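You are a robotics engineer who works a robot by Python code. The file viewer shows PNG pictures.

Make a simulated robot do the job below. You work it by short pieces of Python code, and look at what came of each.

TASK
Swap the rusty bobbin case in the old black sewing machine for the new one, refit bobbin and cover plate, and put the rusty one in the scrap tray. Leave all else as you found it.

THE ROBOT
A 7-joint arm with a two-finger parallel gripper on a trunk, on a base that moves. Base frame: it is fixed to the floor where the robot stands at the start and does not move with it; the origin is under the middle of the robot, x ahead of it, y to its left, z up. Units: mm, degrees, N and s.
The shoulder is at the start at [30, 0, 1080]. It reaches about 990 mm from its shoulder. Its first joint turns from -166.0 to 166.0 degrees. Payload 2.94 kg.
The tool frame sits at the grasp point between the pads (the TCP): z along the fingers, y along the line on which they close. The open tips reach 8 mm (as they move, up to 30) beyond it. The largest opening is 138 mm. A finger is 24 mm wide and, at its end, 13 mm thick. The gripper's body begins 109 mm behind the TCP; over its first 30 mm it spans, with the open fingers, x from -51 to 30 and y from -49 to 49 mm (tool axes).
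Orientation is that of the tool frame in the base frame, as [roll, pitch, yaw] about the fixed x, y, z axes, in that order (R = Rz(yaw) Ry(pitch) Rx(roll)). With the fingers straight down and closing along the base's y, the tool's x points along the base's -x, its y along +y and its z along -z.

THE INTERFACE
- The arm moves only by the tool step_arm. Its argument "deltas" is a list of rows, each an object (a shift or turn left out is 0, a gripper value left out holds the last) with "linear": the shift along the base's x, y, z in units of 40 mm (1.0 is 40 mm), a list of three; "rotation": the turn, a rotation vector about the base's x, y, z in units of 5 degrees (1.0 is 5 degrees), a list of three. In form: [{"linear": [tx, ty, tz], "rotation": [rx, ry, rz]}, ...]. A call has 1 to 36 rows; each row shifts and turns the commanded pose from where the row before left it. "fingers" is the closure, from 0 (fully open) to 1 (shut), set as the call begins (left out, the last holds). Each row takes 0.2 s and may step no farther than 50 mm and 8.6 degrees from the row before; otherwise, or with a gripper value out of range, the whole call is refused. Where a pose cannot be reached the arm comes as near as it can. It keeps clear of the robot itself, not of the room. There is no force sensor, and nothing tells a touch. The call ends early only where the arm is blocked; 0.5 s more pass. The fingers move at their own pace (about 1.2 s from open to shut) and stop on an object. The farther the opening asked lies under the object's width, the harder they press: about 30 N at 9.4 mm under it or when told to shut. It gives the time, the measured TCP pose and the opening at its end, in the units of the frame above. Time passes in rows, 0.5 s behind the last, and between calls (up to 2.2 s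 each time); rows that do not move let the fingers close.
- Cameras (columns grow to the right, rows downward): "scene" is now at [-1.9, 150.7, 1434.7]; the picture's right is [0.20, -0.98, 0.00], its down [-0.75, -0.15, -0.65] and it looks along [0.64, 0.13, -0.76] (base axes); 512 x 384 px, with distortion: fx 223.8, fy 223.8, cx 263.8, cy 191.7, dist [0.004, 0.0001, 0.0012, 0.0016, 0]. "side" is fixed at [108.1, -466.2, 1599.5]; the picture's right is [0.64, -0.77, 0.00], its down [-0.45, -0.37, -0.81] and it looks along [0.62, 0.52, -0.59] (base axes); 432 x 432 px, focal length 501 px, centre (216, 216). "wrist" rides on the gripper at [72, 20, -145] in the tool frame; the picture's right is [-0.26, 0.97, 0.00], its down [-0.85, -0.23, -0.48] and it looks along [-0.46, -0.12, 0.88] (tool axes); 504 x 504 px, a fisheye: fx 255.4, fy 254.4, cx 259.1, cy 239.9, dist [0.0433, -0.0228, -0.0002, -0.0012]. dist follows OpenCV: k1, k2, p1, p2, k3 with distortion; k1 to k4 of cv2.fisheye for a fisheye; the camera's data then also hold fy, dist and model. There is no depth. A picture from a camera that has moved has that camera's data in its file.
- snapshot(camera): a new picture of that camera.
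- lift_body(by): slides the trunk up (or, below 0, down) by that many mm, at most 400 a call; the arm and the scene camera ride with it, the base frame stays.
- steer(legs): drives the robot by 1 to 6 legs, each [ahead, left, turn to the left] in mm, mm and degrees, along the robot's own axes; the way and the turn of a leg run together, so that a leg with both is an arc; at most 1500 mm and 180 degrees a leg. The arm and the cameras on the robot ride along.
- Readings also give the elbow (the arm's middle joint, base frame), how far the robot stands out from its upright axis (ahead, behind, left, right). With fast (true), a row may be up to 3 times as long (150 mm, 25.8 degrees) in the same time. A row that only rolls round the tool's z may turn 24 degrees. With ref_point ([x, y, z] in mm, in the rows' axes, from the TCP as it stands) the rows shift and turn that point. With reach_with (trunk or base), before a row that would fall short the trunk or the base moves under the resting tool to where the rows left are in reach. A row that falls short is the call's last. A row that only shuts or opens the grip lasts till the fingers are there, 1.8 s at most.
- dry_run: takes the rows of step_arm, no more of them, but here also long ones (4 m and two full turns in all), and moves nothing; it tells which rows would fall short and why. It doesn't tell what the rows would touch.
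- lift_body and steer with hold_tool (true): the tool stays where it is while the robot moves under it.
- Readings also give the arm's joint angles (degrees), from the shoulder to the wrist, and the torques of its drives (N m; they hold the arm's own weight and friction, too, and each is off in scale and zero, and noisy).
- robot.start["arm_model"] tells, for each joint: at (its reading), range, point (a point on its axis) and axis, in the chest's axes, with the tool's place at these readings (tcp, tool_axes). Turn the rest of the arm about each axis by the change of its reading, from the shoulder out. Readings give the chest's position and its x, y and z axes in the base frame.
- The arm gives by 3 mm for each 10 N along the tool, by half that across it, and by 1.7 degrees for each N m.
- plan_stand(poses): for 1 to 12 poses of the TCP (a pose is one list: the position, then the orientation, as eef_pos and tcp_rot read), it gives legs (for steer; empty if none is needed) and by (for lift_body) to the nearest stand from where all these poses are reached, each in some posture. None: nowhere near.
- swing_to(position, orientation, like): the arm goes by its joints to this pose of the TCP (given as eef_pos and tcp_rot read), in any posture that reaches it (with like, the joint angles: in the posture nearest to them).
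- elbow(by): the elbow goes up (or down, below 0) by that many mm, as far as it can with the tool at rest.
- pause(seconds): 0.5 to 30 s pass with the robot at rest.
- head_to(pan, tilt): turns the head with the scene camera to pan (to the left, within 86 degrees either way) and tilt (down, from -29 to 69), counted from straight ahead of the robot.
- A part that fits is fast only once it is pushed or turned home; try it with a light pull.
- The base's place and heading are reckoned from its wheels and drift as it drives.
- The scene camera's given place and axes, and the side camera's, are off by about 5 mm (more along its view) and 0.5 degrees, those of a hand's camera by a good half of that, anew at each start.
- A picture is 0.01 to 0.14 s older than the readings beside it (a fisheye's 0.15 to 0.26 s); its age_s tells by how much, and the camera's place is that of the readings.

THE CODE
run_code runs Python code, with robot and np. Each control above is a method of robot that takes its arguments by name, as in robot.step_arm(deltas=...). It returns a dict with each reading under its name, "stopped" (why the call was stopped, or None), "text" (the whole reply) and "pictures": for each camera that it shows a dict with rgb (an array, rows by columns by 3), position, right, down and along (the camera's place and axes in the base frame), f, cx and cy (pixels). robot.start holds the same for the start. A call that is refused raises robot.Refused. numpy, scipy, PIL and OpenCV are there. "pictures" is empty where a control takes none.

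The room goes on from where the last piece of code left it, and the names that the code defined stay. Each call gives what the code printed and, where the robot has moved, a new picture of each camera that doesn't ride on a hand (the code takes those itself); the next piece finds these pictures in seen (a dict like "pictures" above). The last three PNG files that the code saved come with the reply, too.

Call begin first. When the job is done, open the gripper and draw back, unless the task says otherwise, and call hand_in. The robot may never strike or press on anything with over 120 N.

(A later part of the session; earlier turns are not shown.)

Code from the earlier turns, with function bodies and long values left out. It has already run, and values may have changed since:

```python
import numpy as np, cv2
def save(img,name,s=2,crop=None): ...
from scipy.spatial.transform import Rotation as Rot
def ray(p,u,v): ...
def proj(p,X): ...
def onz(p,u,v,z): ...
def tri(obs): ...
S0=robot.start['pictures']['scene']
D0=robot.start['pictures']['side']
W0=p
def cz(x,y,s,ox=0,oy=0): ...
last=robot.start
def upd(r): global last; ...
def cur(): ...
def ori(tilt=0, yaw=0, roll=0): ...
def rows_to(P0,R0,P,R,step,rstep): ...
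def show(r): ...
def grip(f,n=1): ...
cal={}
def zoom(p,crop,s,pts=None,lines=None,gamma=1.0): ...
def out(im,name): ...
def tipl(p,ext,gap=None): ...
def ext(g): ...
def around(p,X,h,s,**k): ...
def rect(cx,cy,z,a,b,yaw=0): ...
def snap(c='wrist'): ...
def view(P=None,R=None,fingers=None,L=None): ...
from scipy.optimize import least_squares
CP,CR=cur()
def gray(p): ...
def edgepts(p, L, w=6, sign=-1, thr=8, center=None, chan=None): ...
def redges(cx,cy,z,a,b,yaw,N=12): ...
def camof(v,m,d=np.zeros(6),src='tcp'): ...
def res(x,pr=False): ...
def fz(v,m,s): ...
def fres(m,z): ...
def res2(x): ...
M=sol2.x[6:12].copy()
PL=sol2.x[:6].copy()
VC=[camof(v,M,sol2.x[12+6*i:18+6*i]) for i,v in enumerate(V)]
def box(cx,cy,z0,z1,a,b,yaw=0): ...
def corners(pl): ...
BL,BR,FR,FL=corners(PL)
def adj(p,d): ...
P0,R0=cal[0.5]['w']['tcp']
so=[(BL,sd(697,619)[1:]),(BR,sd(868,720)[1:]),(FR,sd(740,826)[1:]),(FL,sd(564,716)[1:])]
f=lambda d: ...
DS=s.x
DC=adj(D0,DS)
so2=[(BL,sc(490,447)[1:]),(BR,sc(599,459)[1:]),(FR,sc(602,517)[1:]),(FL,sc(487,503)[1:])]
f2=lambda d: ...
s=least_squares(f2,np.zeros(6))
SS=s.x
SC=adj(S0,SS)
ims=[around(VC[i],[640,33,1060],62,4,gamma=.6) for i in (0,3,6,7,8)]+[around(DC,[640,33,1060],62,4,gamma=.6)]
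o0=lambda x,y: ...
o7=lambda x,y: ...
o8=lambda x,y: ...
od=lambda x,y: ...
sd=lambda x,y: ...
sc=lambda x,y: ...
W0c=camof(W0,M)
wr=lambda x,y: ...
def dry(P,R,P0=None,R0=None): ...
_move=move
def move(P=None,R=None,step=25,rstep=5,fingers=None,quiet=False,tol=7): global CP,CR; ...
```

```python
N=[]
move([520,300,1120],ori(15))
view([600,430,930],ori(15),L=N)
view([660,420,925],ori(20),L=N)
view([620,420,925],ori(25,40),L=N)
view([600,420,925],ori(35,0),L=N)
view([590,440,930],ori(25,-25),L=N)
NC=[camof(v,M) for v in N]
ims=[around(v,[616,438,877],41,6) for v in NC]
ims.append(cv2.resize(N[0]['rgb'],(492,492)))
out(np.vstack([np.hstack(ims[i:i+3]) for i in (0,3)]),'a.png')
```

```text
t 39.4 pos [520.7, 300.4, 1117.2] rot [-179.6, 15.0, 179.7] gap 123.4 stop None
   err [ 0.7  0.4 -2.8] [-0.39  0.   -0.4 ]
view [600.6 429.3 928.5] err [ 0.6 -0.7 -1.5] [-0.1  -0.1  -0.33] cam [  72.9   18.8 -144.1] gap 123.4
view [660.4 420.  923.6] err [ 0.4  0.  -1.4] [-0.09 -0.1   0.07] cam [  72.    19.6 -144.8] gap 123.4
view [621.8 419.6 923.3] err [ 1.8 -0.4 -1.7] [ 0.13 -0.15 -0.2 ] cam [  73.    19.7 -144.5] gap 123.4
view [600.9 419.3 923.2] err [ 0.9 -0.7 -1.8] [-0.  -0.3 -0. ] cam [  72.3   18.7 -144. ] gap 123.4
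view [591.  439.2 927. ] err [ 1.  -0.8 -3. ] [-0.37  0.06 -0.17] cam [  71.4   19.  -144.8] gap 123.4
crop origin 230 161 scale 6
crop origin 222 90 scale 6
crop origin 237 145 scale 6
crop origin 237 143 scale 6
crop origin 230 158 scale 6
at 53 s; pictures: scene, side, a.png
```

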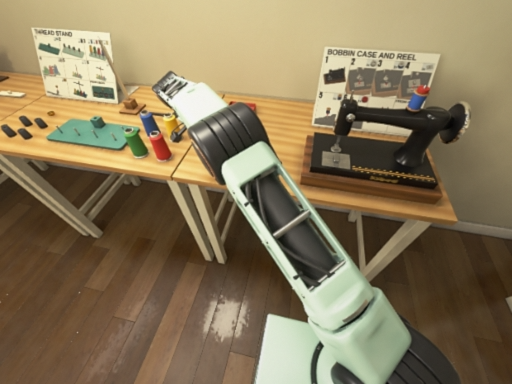

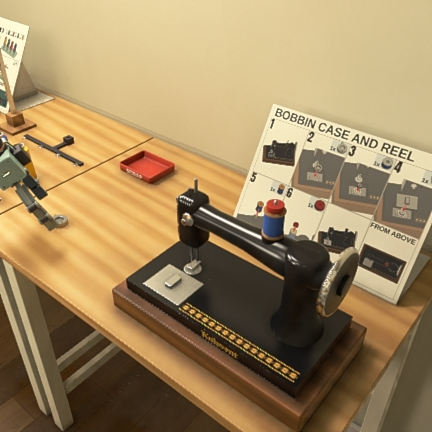

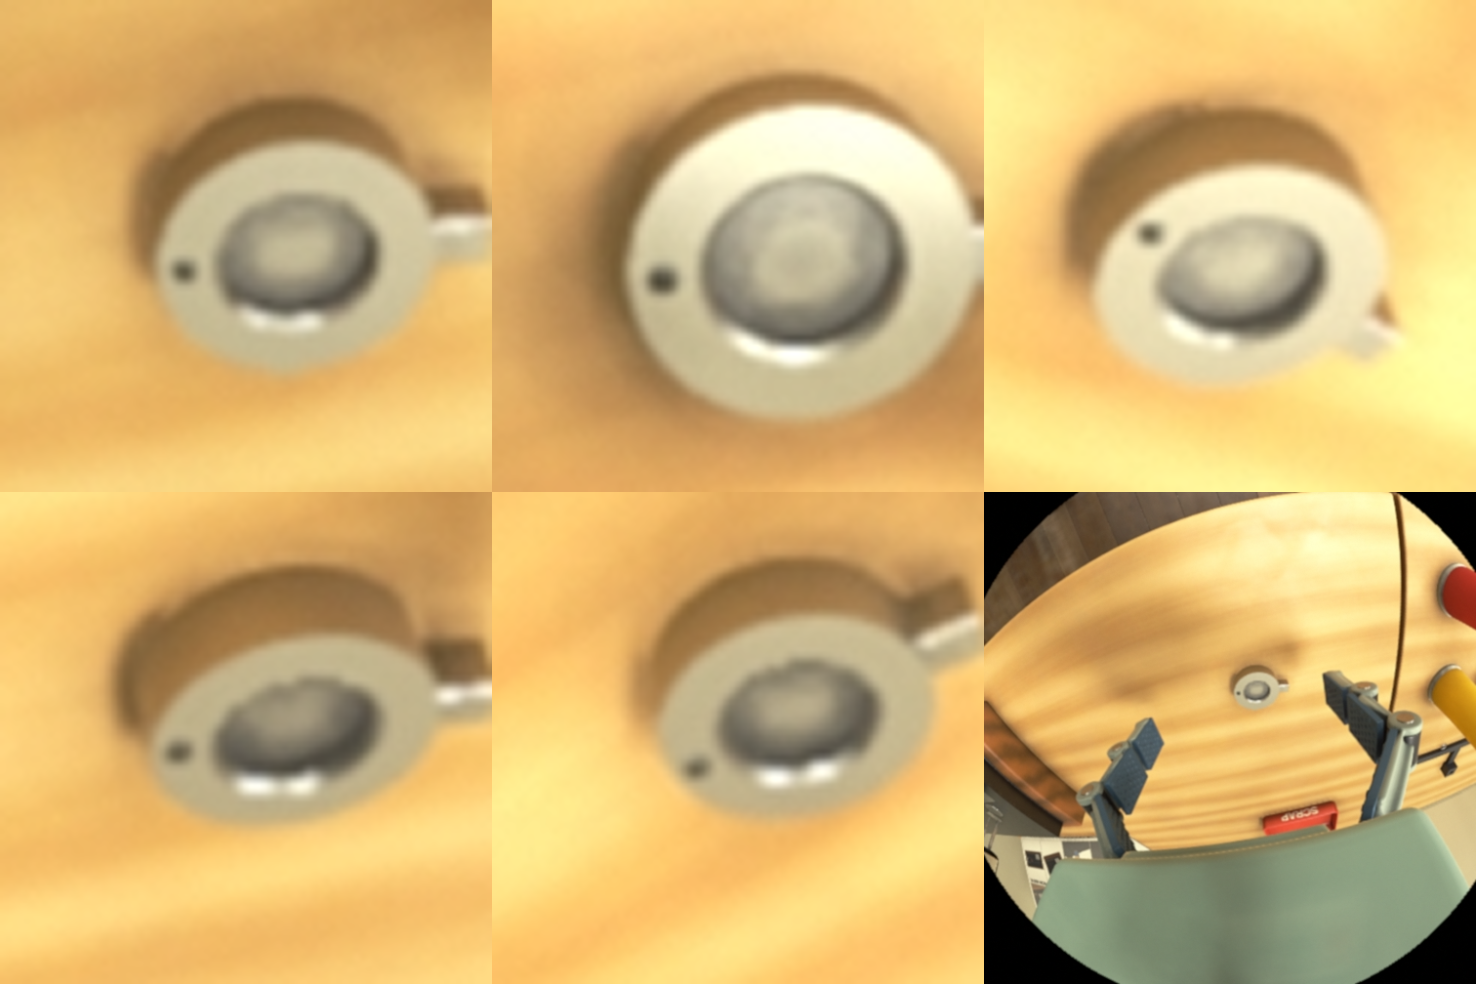

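```python
def circ(c,r,n=48,a0=0,a1=360):
    a=np.radians(np.linspace(a0,a1,n)); return np.array(c,float)+np.stack([r*np.cos(a),r*np.sin(a),0*a],1)
orgN=[(230,161),(222,90),(237,145),(237,143),(230,158)]
dots=[(183,271),(662-492,280),(1150-984,233),(178,752-492),(696-492,768-492)]
print('dot',tri([(c,*cz(*d,6,*o)) for c,d,o in zip(NC,dots,orgN)]))
def blue(p):
    a=p['rgb'].astype(float); return a[...,2]-0.6*a[...,0]
def fitcirc(views,c0,r0,chan=None,sign=-1,w=4,thr=2,it=3,fixz=False,fixr=False,pr=True,arcs=None,sig=0.5):
    x=np.r_[c0,r0,np.zeros(3*len(views))]
    arcs=arcs or [(0,352.5)]*len(views)
    for k in range(it):
        EE=[edgepts(v,circ(x[:3]+x[4+3*i:7+3*i],x[3],48,*arcs[i]),w if k==0 else 2.5,sign,thr,x[:3],None if chan is None else chan(v)) for i,v in enumerate(views)]
        def f(x):
            o=[]
            for i,v in enumerate(views):
                q=proj(v,circ(x[:3]+x[4+3*i:7+3*i],x[3],48,*arcs[i]))
                o+=[(q[j]-pt)@n/0.4 for j,pt,n in EE[i]]
            return np.r_[o,x[4:]/sig,(x[2]-c0[2])*(100 if fixz else 0),(x[3]-r0)*(100 if fixr else 0)]
        s=least_squares(f,x,loss='soft_l1'); x=s.x
    if pr: print('circle',x[:4].round(2),'n',[len(e) for e in EE],'med',np.median(np.abs(s.fun)).round(2),x[4:].reshape(-1,3).round(1).tolist())
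    return x
xn=fitcirc(NC,[618,443,878],18,blue,w=6)
ims=[around(v,xn[:3],41,6,lines=[circ(xn[:3]+xn[4+3*i:7+3*i],xn[3]),circ(xn[:3]+xn[4+3*i:7+3*i]-[0,0,12],xn[3]),circ(xn[:3]+xn[4+3*i:7+3*i],11)]) for i,v in enumerate(NC)]
ims.append(ims[0]*0)
out(np.vstack([np.hstack(ims[i:i+3]) for i in (0,3)]),'a.png')
```

```text
dot (array([618.9, 428.5, 873.7]), [0.3, 0.3, 0.5, 0.1, 0.6])
circle [622.38 444.14 873.67  19.73] n [46, 47, 47, 46, 46] med 0.17 [[-0.0, 0.1, 0.5], [-0.5, -0.0, 0.2], [0.6, -0.0, 0.1], [0.1, 0.0, -0.2], [-0.1, -0.1, -0.9]]
crop origin 238 163 scale 6
crop origin 233 94 scale 6
crop origin 239 150 scale 6
crop origin 245 142 scale 6
crop origin 240 156 scale 6
at 53 s; pictures: a.png
```

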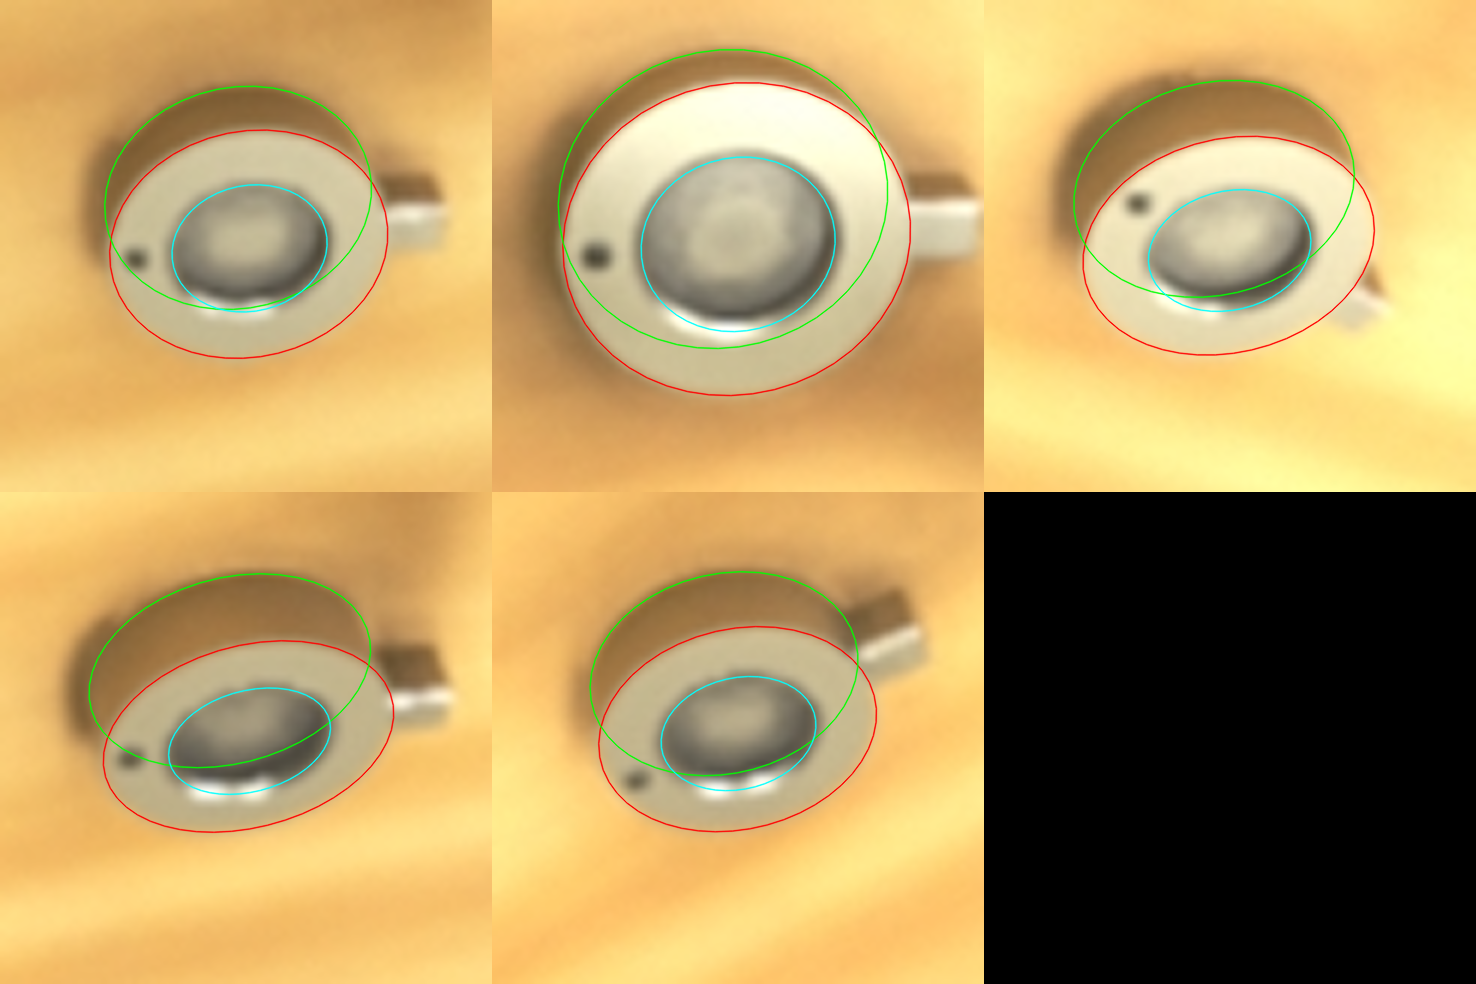

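```python
NEW=xn[:3].copy(); TZ=861.7
def tcp(tip,R,e=30): return np.array(tip,float)-R.apply([0,0,e])
def fing(g): return 1-g/138.
move([560,400,1020],ori(15))
RP=ori(15,0.3)
move([560,33,1030],RP,fingers=fing(28))
T=[]
v=view(tcp([593.6,33.2,957],RP),RP,L=T)
def fitrect(v,pl,free=(0,1,5),w=5,sides=(0,1,2,3),thr=8,chan=None,sign=-1):
    pl=np.array(pl,float); free=list(free)
    for k in range(3):
        EE=[edgepts(v,L,w if k==0 else 2.5,sign,thr,center=pl[:3],chan=chan) for L in redges(*pl,N=24)]
        def f(x):
            q_=pl.copy(); q_[free]=x; o=[]
            for i,(L,e) in enumerate(zip(redges(*q_,N=24),EE)):
                if i not in sides: continue
                q=proj(v,L); o+=[(q[j]-pt)@n for j,pt,n in e]
            return np.array(o)/0.2
        s=least_squares(f,pl[free],loss='cauchy'); pl[free]=s.x
    print('rect',pl.round(2),'n',len(s.fun),'med px',(np.median(np.abs(s.fun))*.2).round(2))
    return pl
c=camof(v,M); pl=fitrect(c,PL,(0,1,2,5))
out(np.hstack([around(c,[593,33,945],70,5,lines=[rect(*pl)]+tipl(c,ext(v['gap']))),around(adj(v['side'],DS),[593,33,1000],70,5)]),'a.png')
```

```text
t 54.5 pos [559.7, 399.5, 1018.2] rot [179.9, 15.4, -180.0] gap 123.4 stop None
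   err [-0.3 -0.5 -1.8] [ 0.1  -0.4   0.03]
t 57.9 pos [559.4, 30.8, 1028.7] rot [-179.8, 15.2, -179.7] gap 28.4 stop None
   err [-0.6 -2.2 -1.3] [-0.19 -0.2  -0.05]
view [586.4  31.5 984.2] err [ 0.6 -1.7 -1.8] [-0.29 -0.3   0.02] cam [  71.4   18.6 -144.9] gap 28.4
rect [5.9383e+02 3.3820e+01 9.3194e+02 7.2040e+01 9.0170e+01 6.0000e-01] n 83 med px 0.06
crop origin 191 134 scale 5
crop origin 101 186 scale 5
at 60 s; pictures: scene, side, a.png
```

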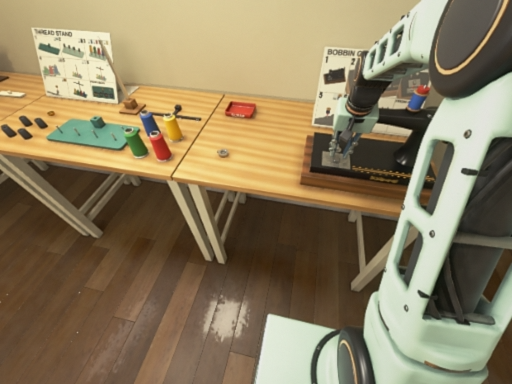

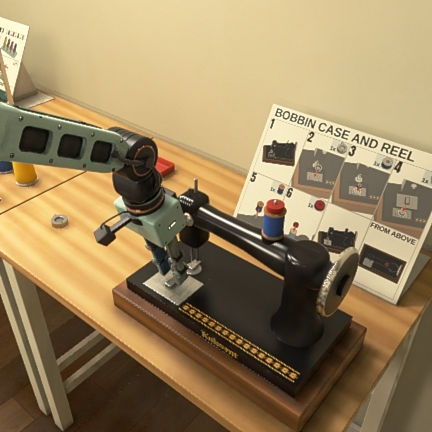

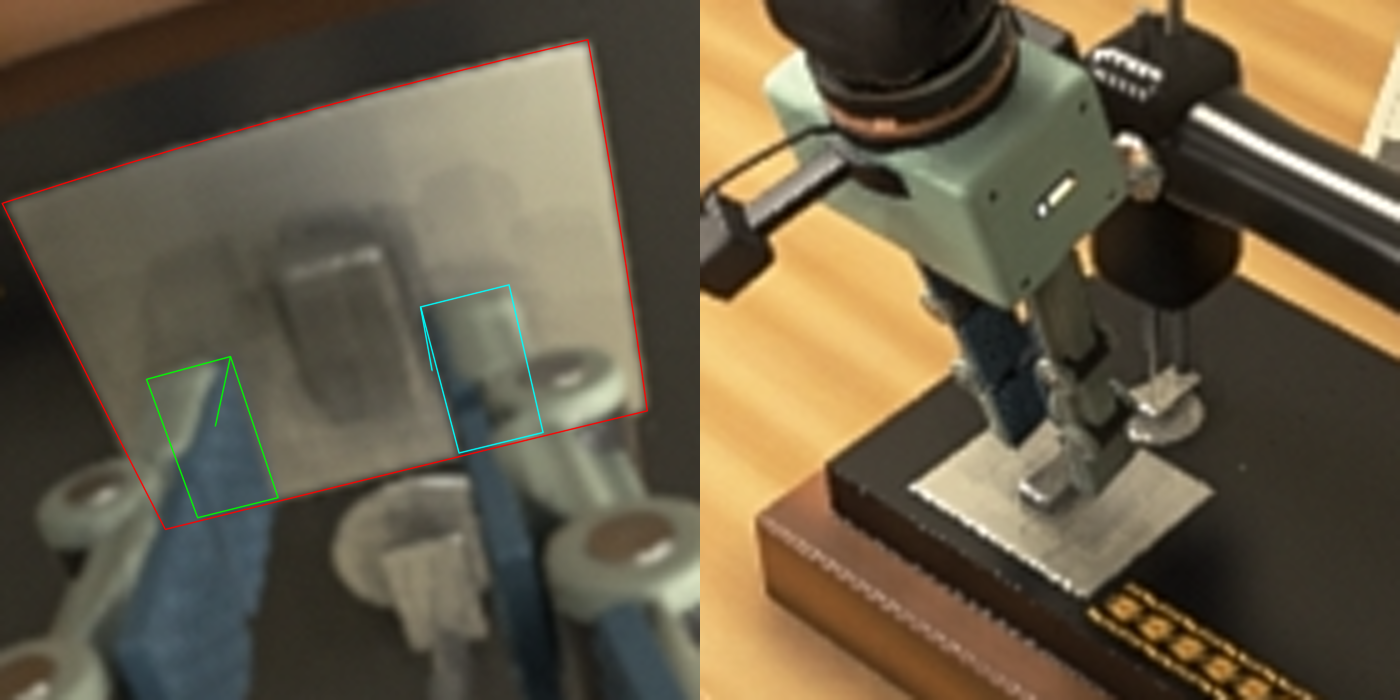

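```python
true=v['tcp'][0]+(PL[:3]-pl[:3]); off=true-CP; print('off',off)
v=view(tcp([593.6,33.2,944],RP)-off,RP,L=T)
c=camof(v,M); pl=fitrect(c,PL,(0,1,2,5))
true=v['tcp'][0]+(PL[:3]-pl[:3]); off=true-CP; print('off',off,'tip',true+v['tcp'][1].apply([0,0,30]))
out(np.hstack([around(c,[593,33,945],70,5,lines=[rect(*pl)]+tipl(c,ext(v['gap']))),around(adj(v['side'],DS),[593,33,1000],70,5)]),'a.png')
print(last['joint torques'])
```

```text
off [ 0.35909825 -2.30952126 -0.6124686 ]
view [585.   34.  972.1] err [-0.5 -1.5 -1.5] [-0.29 -0.3   0.02] cam [  70.9   19.3 -144.3] gap 28.4
rect [5.9306e+02 3.3440e+01 9.3236e+02 7.2040e+01 9.0170e+01 6.4000e-01] n 80 med px 0.09
off [ 0.09103336 -1.7346129  -0.74888155] tip [593.48445688  33.6324425  943.90503594]
crop origin 189 146 scale 5
crop origin 101 186 scale 5
[-0.76, -16.41, -0.61, -8.67, -0.17, -0.26, -0.01]
at 61 s; pictures: scene, side, a.png
```

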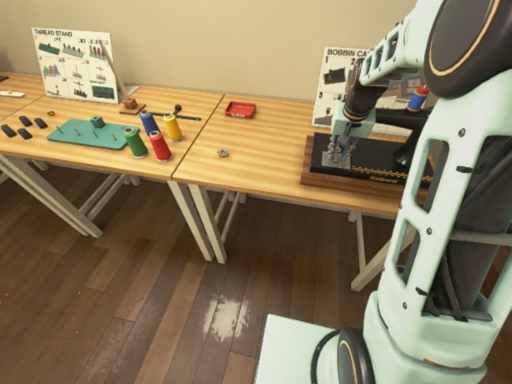

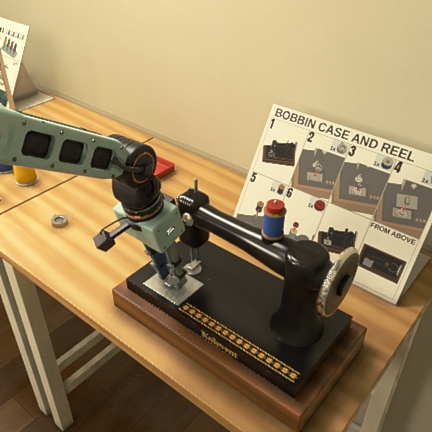

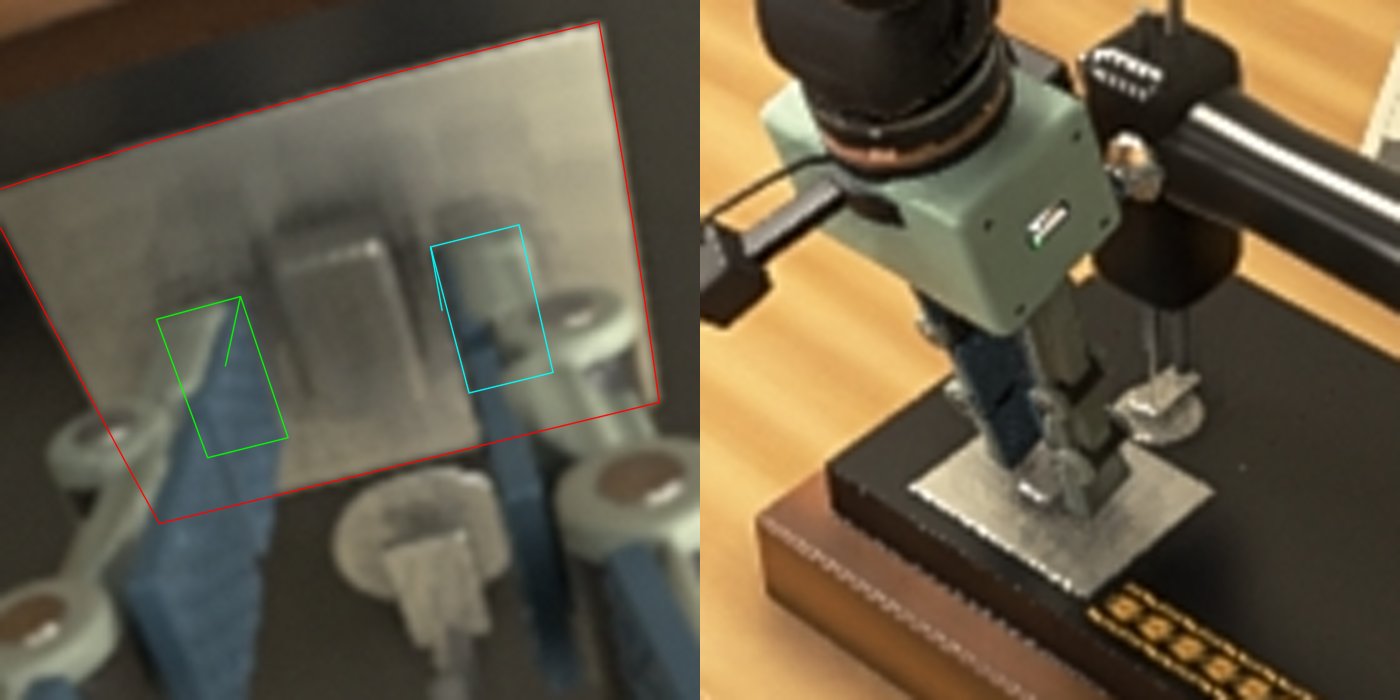

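```python
def tq(): print('   tq',last['joint torques'])
for dz in (-4,-2,-1.5):
    move(CP+[0,-0.1,dz],step=3); tq()
r=grip(fing(3),4); tq()
v=view(L=T)
c=camof(v,M); pl=fitrect(c,PL,(0,1,2,5))
true=v['tcp'][0]+(PL[:3]-pl[:3]); off=true-CP; print('off',off,'tip',true+v['tcp'][1].apply([0,0,ext(v['gap'])]))
out(np.hstack([around(c,[593,33,945],70,5,lines=[rect(*pl)]+tipl(c,ext(v['gap']))),around(adj(v['side'],DS),[593,33,1000],70,5)]),'a.png')
```

```text
t 61.5 pos [586.2, 33.6, 968.8] rot [-179.8, 15.3, -179.6] gap 28.4 stop None
   err [ 0.7 -1.8 -0.8] [-0.19 -0.3   0.05]
   tq [-0.72, -15.99, -0.54, -8.25, -0.16, -0.35, -0.01]
t 62.0 pos [586.2, 33.7, 967.7] rot [-179.8, 15.3, -179.6] gap 28.4 stop None
   err [ 0.7 -1.6  0.1] [-0.19 -0.3   0.05]
   tq [-0.67, -16.37, -0.52, -8.3, -0.15, -0.29, -0.01]
t 62.4 pos [586.2, 33.7, 967.5] rot [-179.8, 15.4, -179.6] gap 28.4 stop None
   err [ 0.7 -1.5  1.4] [-0.19 -0.4   0.05]
   tq [-0.35, -13.72, -0.41, -7.05, -0.09, -0.24, -0.06]
t 64.0 pos [586.0, 32.3, 965.0] rot [-179.9, 15.3, -179.7] gap 15.8 stop None
   tq [-1.43, -15.17, -0.03, -7.09, 0.04, -0.13, 0.0]
view [586.   32.3 965. ] err [ 0.5 -2.9 -1.1] [-0.09 -0.3  -0.03] cam [  71.7   19.5 -145.1] gap 15.8
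rect [5.9414e+02 3.2120e+01 9.3204e+02 7.2040e+01 9.0170e+01 4.8000e-01] n 79 med px 0.09
off [ 0.01093728 -1.81502665 -0.02406196] tip [593.1067015   33.34333865 938.21519407]
crop origin 191 151 scale 5
crop origin 101 186 scale 5
at 65 s; pictures: scene, side, a.png
```

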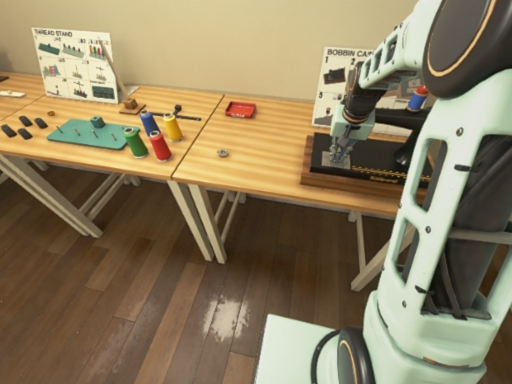

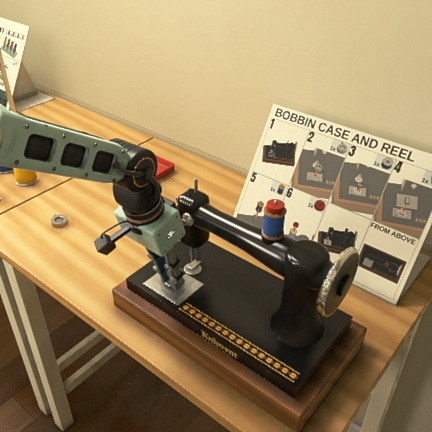

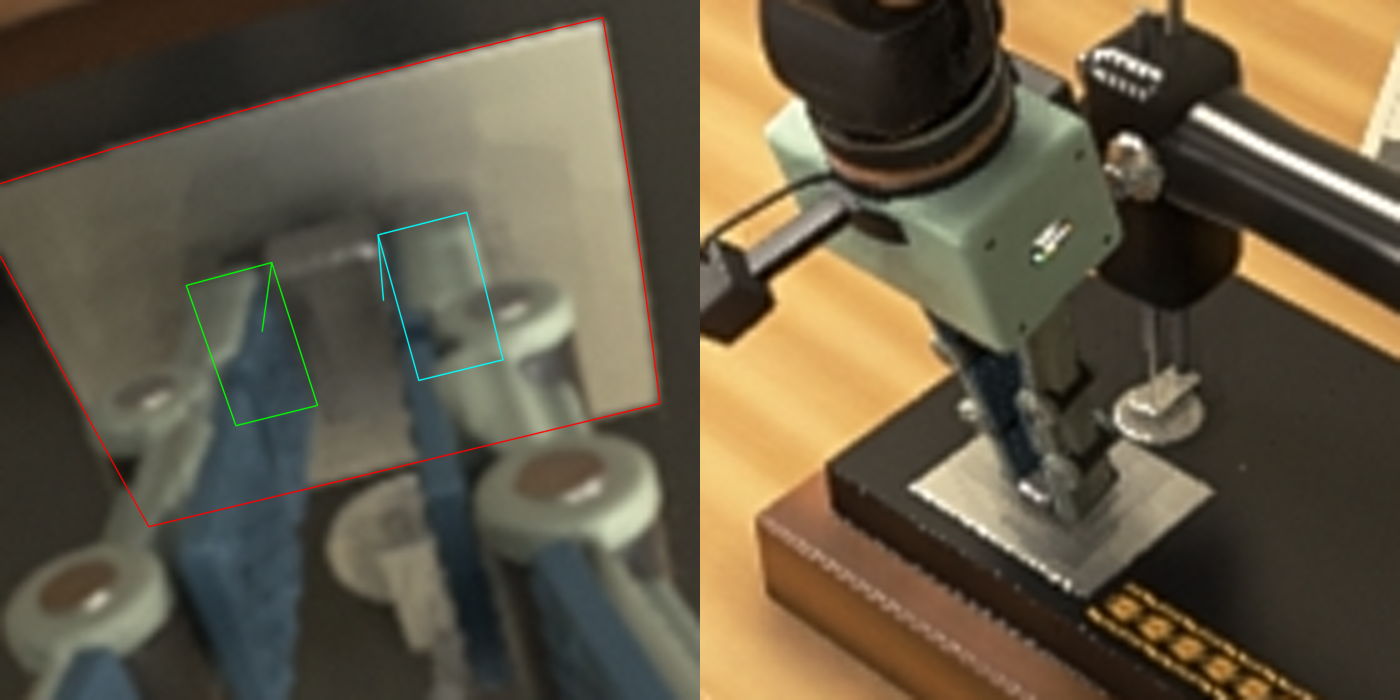

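```python
PLATE_CMD=CP.copy(); PLATE_V=v
for dz in (2,3,5):
    move(CP+[0,0,dz],step=2); tq()
v=view(CP+[0,0,15],L=T)
c=camof(v,M); pl=fitrect(c,PL+[0,0,24,0,0,0],(0,1,2,5))
out(np.hstack([around(c,[593,33,955],87,4,lines=[rect(*pl)]),around(adj(v['side'],DS),[593,33,970],58,6)]),'a.png')
```

```text
t 65.5 pos [586.0, 32.3, 965.0] rot [-179.9, 15.3, -179.7] gap 15.8 stop None
   err [ 0.5 -2.9 -3.1] [-0.09 -0.3  -0.03]
   tq [-2.19, -17.27, 0.5, -8.22, 0.2, 0.22, 0.03]
t 67.1 pos [586.9, 33.0, 970.9] rot [-179.8, 15.2, -179.9] gap 15.8 stop None
   err [ 1.4 -2.2 -0.2] [-0.19 -0.2  -0.25]
   tq [-0.58, -17.14, -0.62, -9.28, -0.13, -0.29, -0.02]
t 68.8 pos [585.8, 34.3, 973.2] rot [-179.8, 15.2, -179.9] gap 15.8 stop None
   err [ 0.3 -0.9 -2.9] [-0.19 -0.2  -0.25]
   tq [-1.14, -17.5, -0.78, -8.96, -0.26, -0.43, 0.04]
view [586.   34.3 990.9] err [ 0.5 -0.9 -0.2] [-0.19 -0.2  -0.25] cam [  72.6   17.  -142.7] gap 15.8
rect [ 5.9348e+02  3.3990e+01  9.5828e+02  7.2040e+01  9.0170e+01 -1.8000e-01] n 73 med px 0.14
crop origin 170 121 scale 4
crop origin 114 211 scale 6
at 70 s; pictures: scene, side, a.png
```

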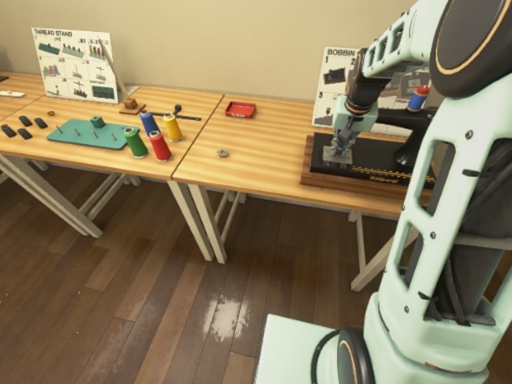

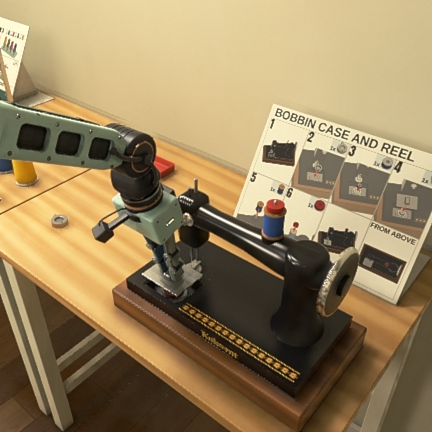

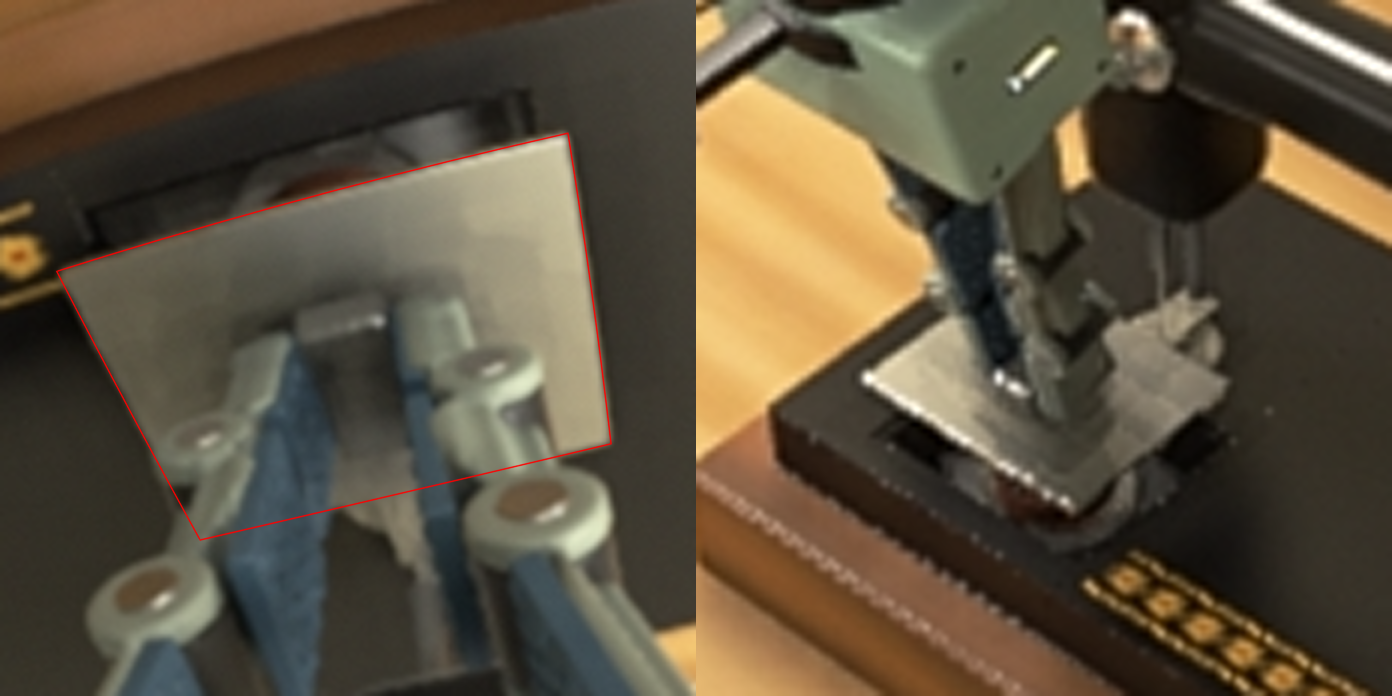

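```python
move(CP+[-25,0,12],step=10)
move([582,235,1003],step=15)
v=view([582,235,912],L=T); tq()
c=camof(v,M); pl=fitrect(c,[590,234,879,72,90.2,0],(0,1,2,5),chan=blue(v),thr=2)
out(np.hstack([around(c,[590,235,880],87,4,lines=[rect(*pl)]),around(adj(v['side'],DS),[590,235,890],58,6)]),'a.png')
out(around(adj(v['side'],DS),[593,33,930],40,12,gamma=.7),'b.png')
```

```text
t 71.3 pos [560.9, 35.1, 1000.9] rot [-179.8, 15.2, -179.9] gap 15.8 stop None
   err [ 0.4 -0.1 -2.2] [-0.19 -0.2  -0.25]
t 74.5 pos [582.1, 233.7, 1001.4] rot [-179.7, 15.2, -179.9] gap 15.8 stop None
   err [ 0.1 -1.3 -1.6] [-0.29 -0.2  -0.28]
view [582.1 233.3 910.4] err [ 0.1 -1.7 -1.6] [-0.19 -0.2  -0.25] cam [  71.6   19.7 -144.2] gap 15.8
   tq [-0.77, -19.88, -0.83, -8.78, -0.34, -0.28, 0.0]
rect [5.9049e+02 2.3284e+02 8.7669e+02 7.2000e+01 9.0200e+01 2.0000e-01] n 81 med px 0.1
crop origin 175 126 scale 4
crop origin 47 199 scale 6
crop origin 133 245 scale 12
at 76 s; pictures: scene, side, a.png, b.png
```

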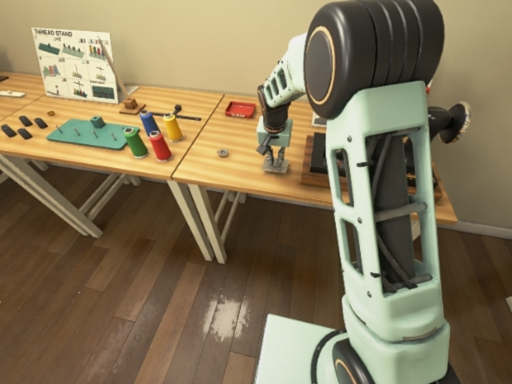

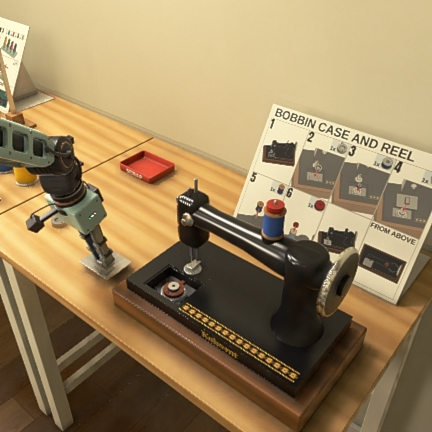

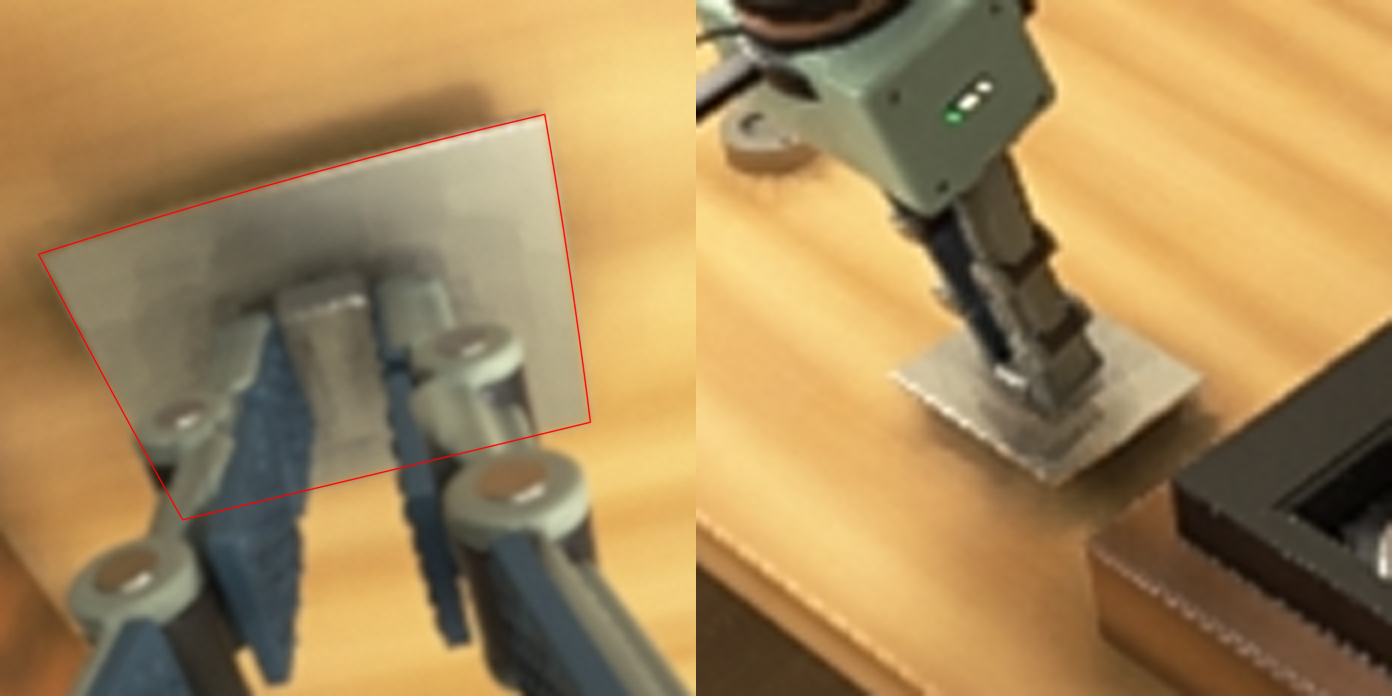

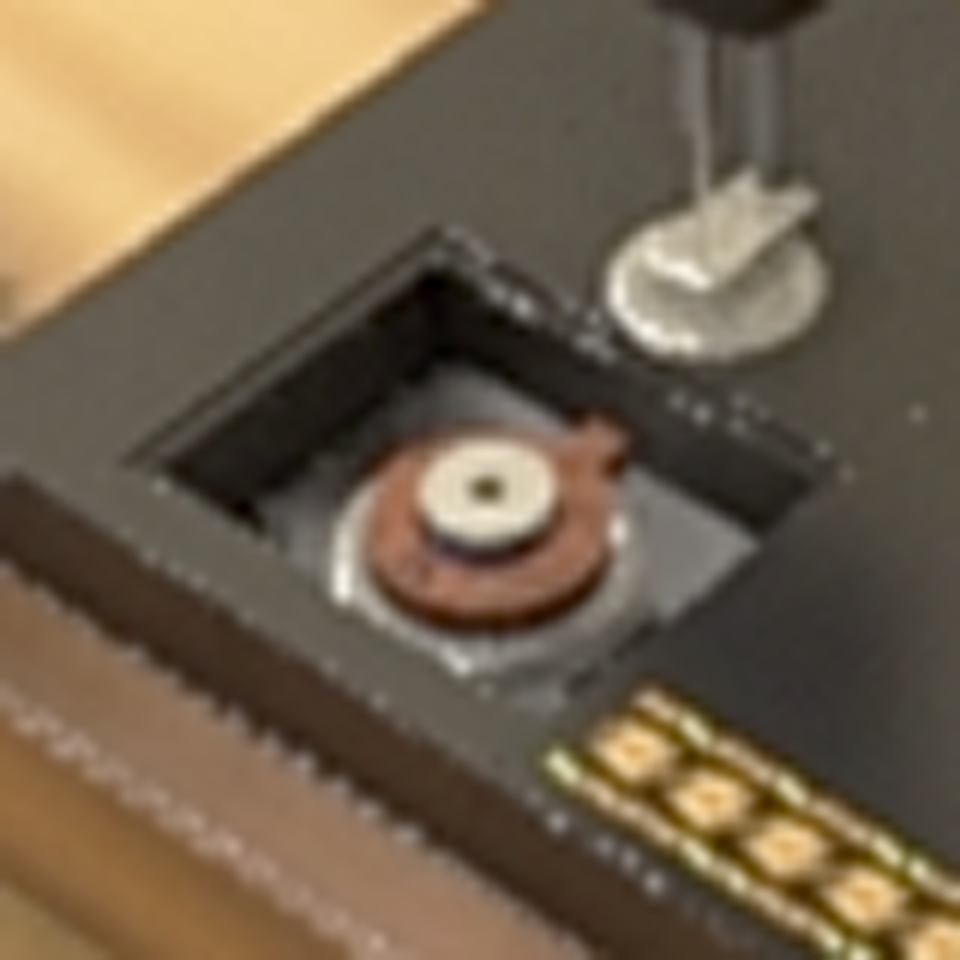

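```python
def stepdown(n,dz=1.5,lim=2.5,d=None):
    base=None; d=np.array([0,0,-1.]) if d is None else np.array(d,float)
    for i in range(n):
        r=move(CP+d*dz,step=3,quiet=True); t=np.array(r['joint torques']); p_,R_=cur()
        print('cmd',CP.round(1),'meas',p_,'rot',r['tcp_rot'],'gap',r['finger_gap'],'tq',t)
        if base is None: base=t
        if t[1]-base[1]>lim: return True
    return False
move(CP+[0,0,-6],step=3); tq()
stepdown(9)
```

```text
t 77.1 pos [582.2, 234.0, 903.6] rot [-179.8, 15.2, -179.9] gap 15.8 stop None
   err [ 0.2 -1.  -2.4] [-0.19 -0.2  -0.25]
   tq [-0.94, -20.16, -0.9, -8.46, -0.36, -0.33, 0.02]
cmd [582.  235.  904.5] meas [582.7 234.  902.7] rot [-179.8, 15.2, -179.9] gap 15.8 tq [ -0.81 -20.13  -0.82  -8.66  -0.34  -0.21   0.  ]
cmd [582. 235. 903.] meas [583.1 233.8 900.9] rot [-179.8, 15.1, -179.9] gap 15.8 tq [ -0.91 -20.02  -0.9   -8.44  -0.39  -0.35   0.04]
cmd [582.  235.  901.5] meas [583.6 234.9 898.2] rot [-179.8, 15.1, -179.9] gap 15.8 tq [ -0.95 -20.1   -0.89  -8.4   -0.37  -0.36   0.03]
cmd [582. 235. 900.] meas [582.1 234.3 897.8] rot [-179.8, 15.2, -179.9] gap 15.8 tq [-7.70e-01 -1.98e+01 -8.30e-01 -8.70e+00 -3.50e-01 -3.80e-01  1.00e-02]
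cmd [582.  235.  898.5] meas [582.3 233.8 897. ] rot [-179.8, 15.2, -179.9] gap 15.8 tq [-8.50e-01 -1.98e+01 -8.40e-01 -8.65e+00 -3.60e-01 -2.80e-01  1.00e-02]
cmd [582. 235. 897.] meas [581.1 234.3 894.7] rot [-179.8, 15.2, -179.9] gap 15.8 tq [ -0.86 -20.11  -0.87  -8.34  -0.37  -0.35   0.04]
cmd [582.  235.  895.5] meas [582.7 233.7 894.5] rot [-179.8, 15.2, -179.9] gap 15.8 tq [ -0.92 -20.09  -0.96  -8.27  -0.37  -0.36   0.04]
cmd [582. 235. 894.] meas [582.9 233.8 894.1] rot [-179.9, 15.3, -179.9] gap 15.8 tq [ -1.09 -18.86  -1.09  -7.7   -0.38  -0.34   0.04]
cmd [582.  235.  892.5] meas [582.8 233.7 894.1] rot [-179.9, 15.3, -179.9] gap 15.8 tq [ -0.61 -16.4   -0.55  -7.31  -0.2   -0.11  -0.03]
at 81 s; pictures: scene, side
```

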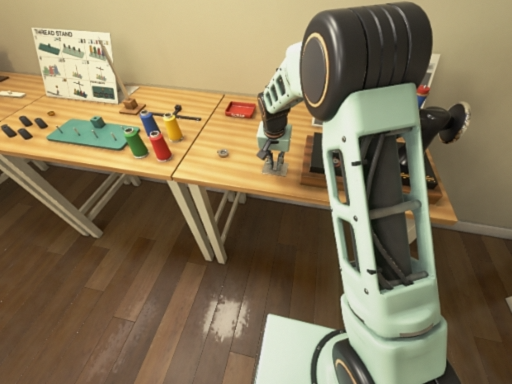

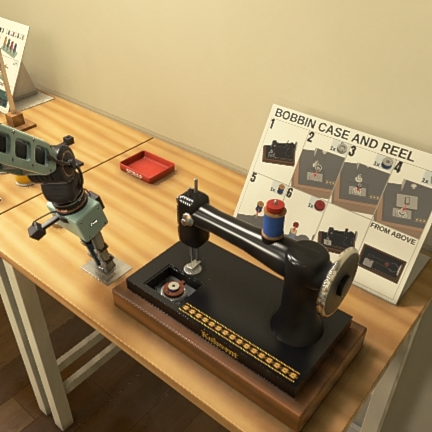

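```python
move([582,235,894.8],step=3); tq()
PLATE_TAB_CMD=CP.copy()
grip(fing(27),3); tq()
move(CP+[0,0,15],step=5)
v=view(CP+[0,0,25],L=T)
c=camof(v,M); PLT=fitrect(c,[590,234,862,72,90.2,0],(0,1,2,5),chan=blue(v),thr=2)
out(around(c,[590,235,863],87,4,lines=[rect(*PLT)]),'b.png')
move([560,235,1020],fingers=0.2)
B=[]
move([560,33,1020])
view([584,33,985],ori(15),L=B)
view([560,33,985],ori(30),L=B)
view([545,80,1000],ori(20,-30),L=B)
view([545,-15,1000],ori(20,30),L=B)
view([540,33,1060],ori(0),L=B)
view([575,33,1200],ori(-5),L=B)
BC=[camof(v,M) for v in B]
ims=[around(v,[593,33,922],62,4,gamma=.7) for v in BC]
out(np.vstack([np.hstack(ims[i:i+3]) for i in (0,3)]),'a.png')
```

```text
t 81.8 pos [582.8, 233.9, 894.1] rot [-179.9, 15.3, -179.9] gap 15.8 stop None
   err [ 0.8 -1.1 -0.7] [-0.1  -0.3  -0.23]
   tq [-1.75, -19.4, -0.36, -8.13, -0.13, -0.08, -0.03]
t 82.8 pos [581.7, 235.1, 893.2] rot [-179.9, 15.3, -180.0] gap 27.3 stop None
   tq [-0.89, -18.0, -0.53, -7.49, -0.22, -0.09, -0.01]
t 83.8 pos [582.8, 234.8, 908.5] rot [180.0, 15.3, -180.0] gap 27.3 stop None
   err [ 0.8 -0.2 -1.3] [ 0.  -0.3 -0.3]
view [583.5 233.  932.9] err [ 1.5 -2.  -1.9] [-0.09 -0.3  -0.03] cam [  73.2   19.9 -144.1] gap 27.3
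rect [5.9151e+02 2.3339e+02 8.5889e+02 7.2000e+01 9.0200e+01 5.1000e-01] n 91 med px 0.09
crop origin 171 97 scale 4
t 86.5 pos [562.2, 234.4, 1018.3] rot [179.9, 15.2, -179.8] gap 110.6 stop None
   err [ 2.2 -0.6 -1.7] [ 0.1  -0.2  -0.07]
t 88.6 pos [560.1, 31.7, 1017.7] rot [179.8, 15.2, -179.8] gap 110.6 stop None
   err [ 0.1 -1.3 -2.3] [ 0.19 -0.2  -0.05]
view [584.3  33.2 982.7] err [ 0.3  0.2 -2.3] [ 0.1  -0.2   0.23] cam [  72.9   18.5 -145.1] gap 110.6
view [559.2  31.6 982.8] err [-0.8 -1.4 -2.2] [-0.  -0.2 -0.2] cam [  70.8   19.6 -145. ] gap 110.6
view [544.8  79.7 998.2] err [-0.2 -0.3 -1.8] [-0.38  0.1   0.06] cam [  73.4   18.4 -143.6] gap 110.6
view [545.3 -14.3 997.3] err [ 0.3  0.7 -2.7] [-0.18 -0.45 -0.24] cam [  72.9   17.1 -145.5] gap 110.6
view [ 540.5   32.8 1058.4] err [ 0.5 -0.2 -1.6] [-0.1 -0.1 -0. ] cam [  72.6   19.3 -144.9] gap 110.6
view [ 574.2   32.9 1195.6] err [-0.8 -0.1 -4.4] [-0.1  -0.3   0.11] cam [  71.6   19.9 -146.3] gap 110.6
crop origin 195 130 scale 4
crop origin 199 133 scale 4
crop origin 192 162 scale 4
crop origin 224 154 scale 4
crop origin 209 156 scale 4
crop origin 204 118 scale 4
at 104 s; pictures: scene, side, b.png, a.png
```

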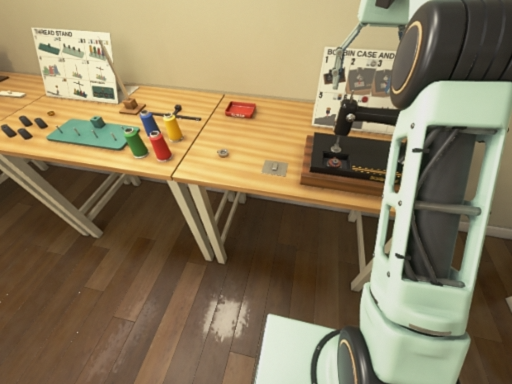

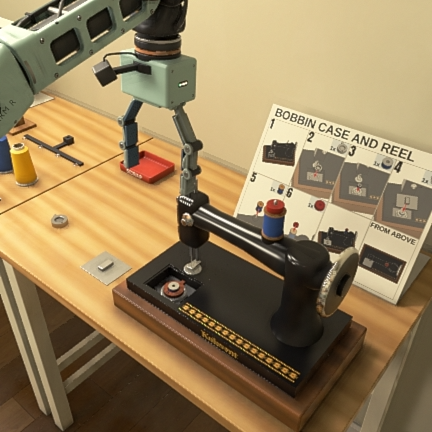

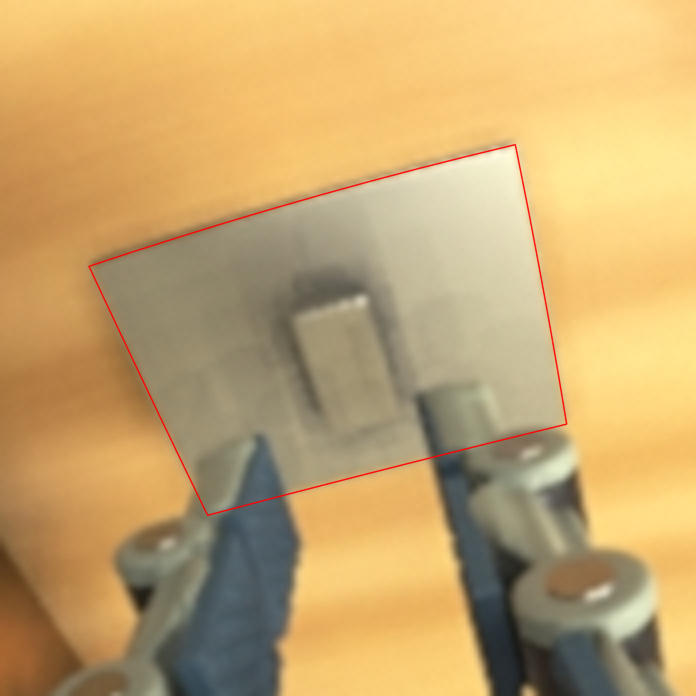

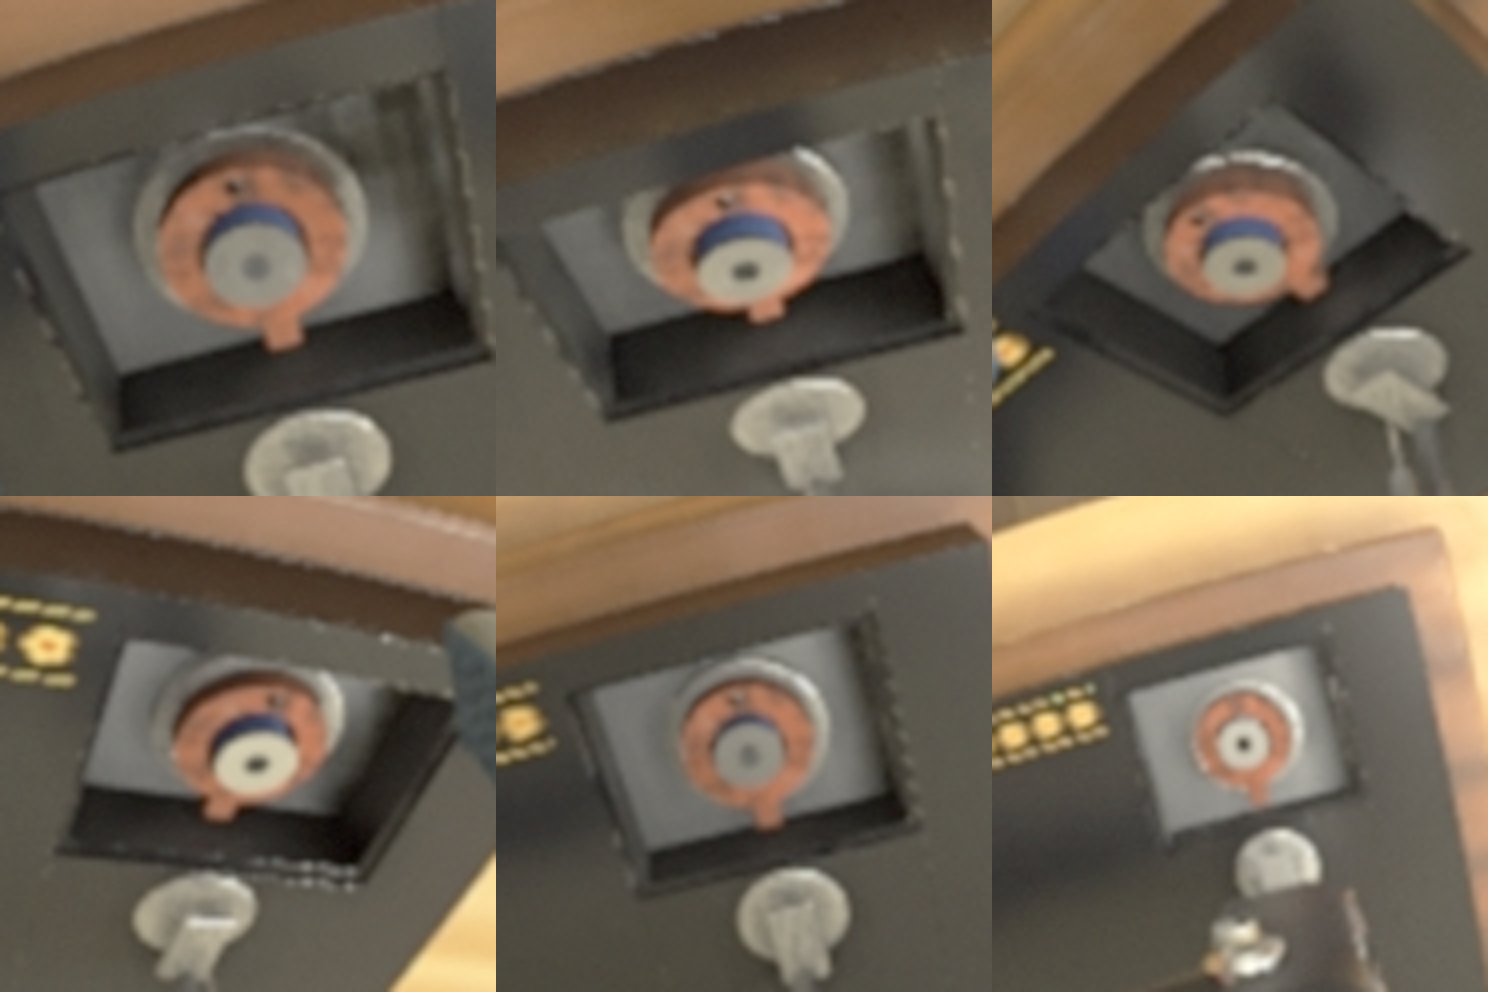

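```python
def ortho(p,cx,cy,z,hx,hy,res=0.25,gamma=1):
    xs=cx+hx-np.arange(int(2*hx/res))*res; ys=cy+hy-np.arange(int(2*hy/res))*res
    X,Y=np.meshgrid(xs,ys,indexing='ij')
    q=proj(p,np.stack([X.ravel(),Y.ravel(),np.full(X.size,z)],1)).astype(np.float32)
    im=cv2.remap(p['rgb'],q[:,0].reshape(X.shape),q[:,1].reshape(X.shape),cv2.INTER_CUBIC)
    if gamma!=1: im=(255*(im/255.)**gamma).astype(np.uint8)
    return im
ims=[ortho(v,600,-20,933,70,150,0.4) for v in (VC[1],VC[3],VC[6],VC[8],BC[0],BC[4])]
out(np.vstack([np.hstack(ims[i:i+2]) for i in (0,2,4)]),'a.png')
```

```text
at 104 s; pictures: a.png
```

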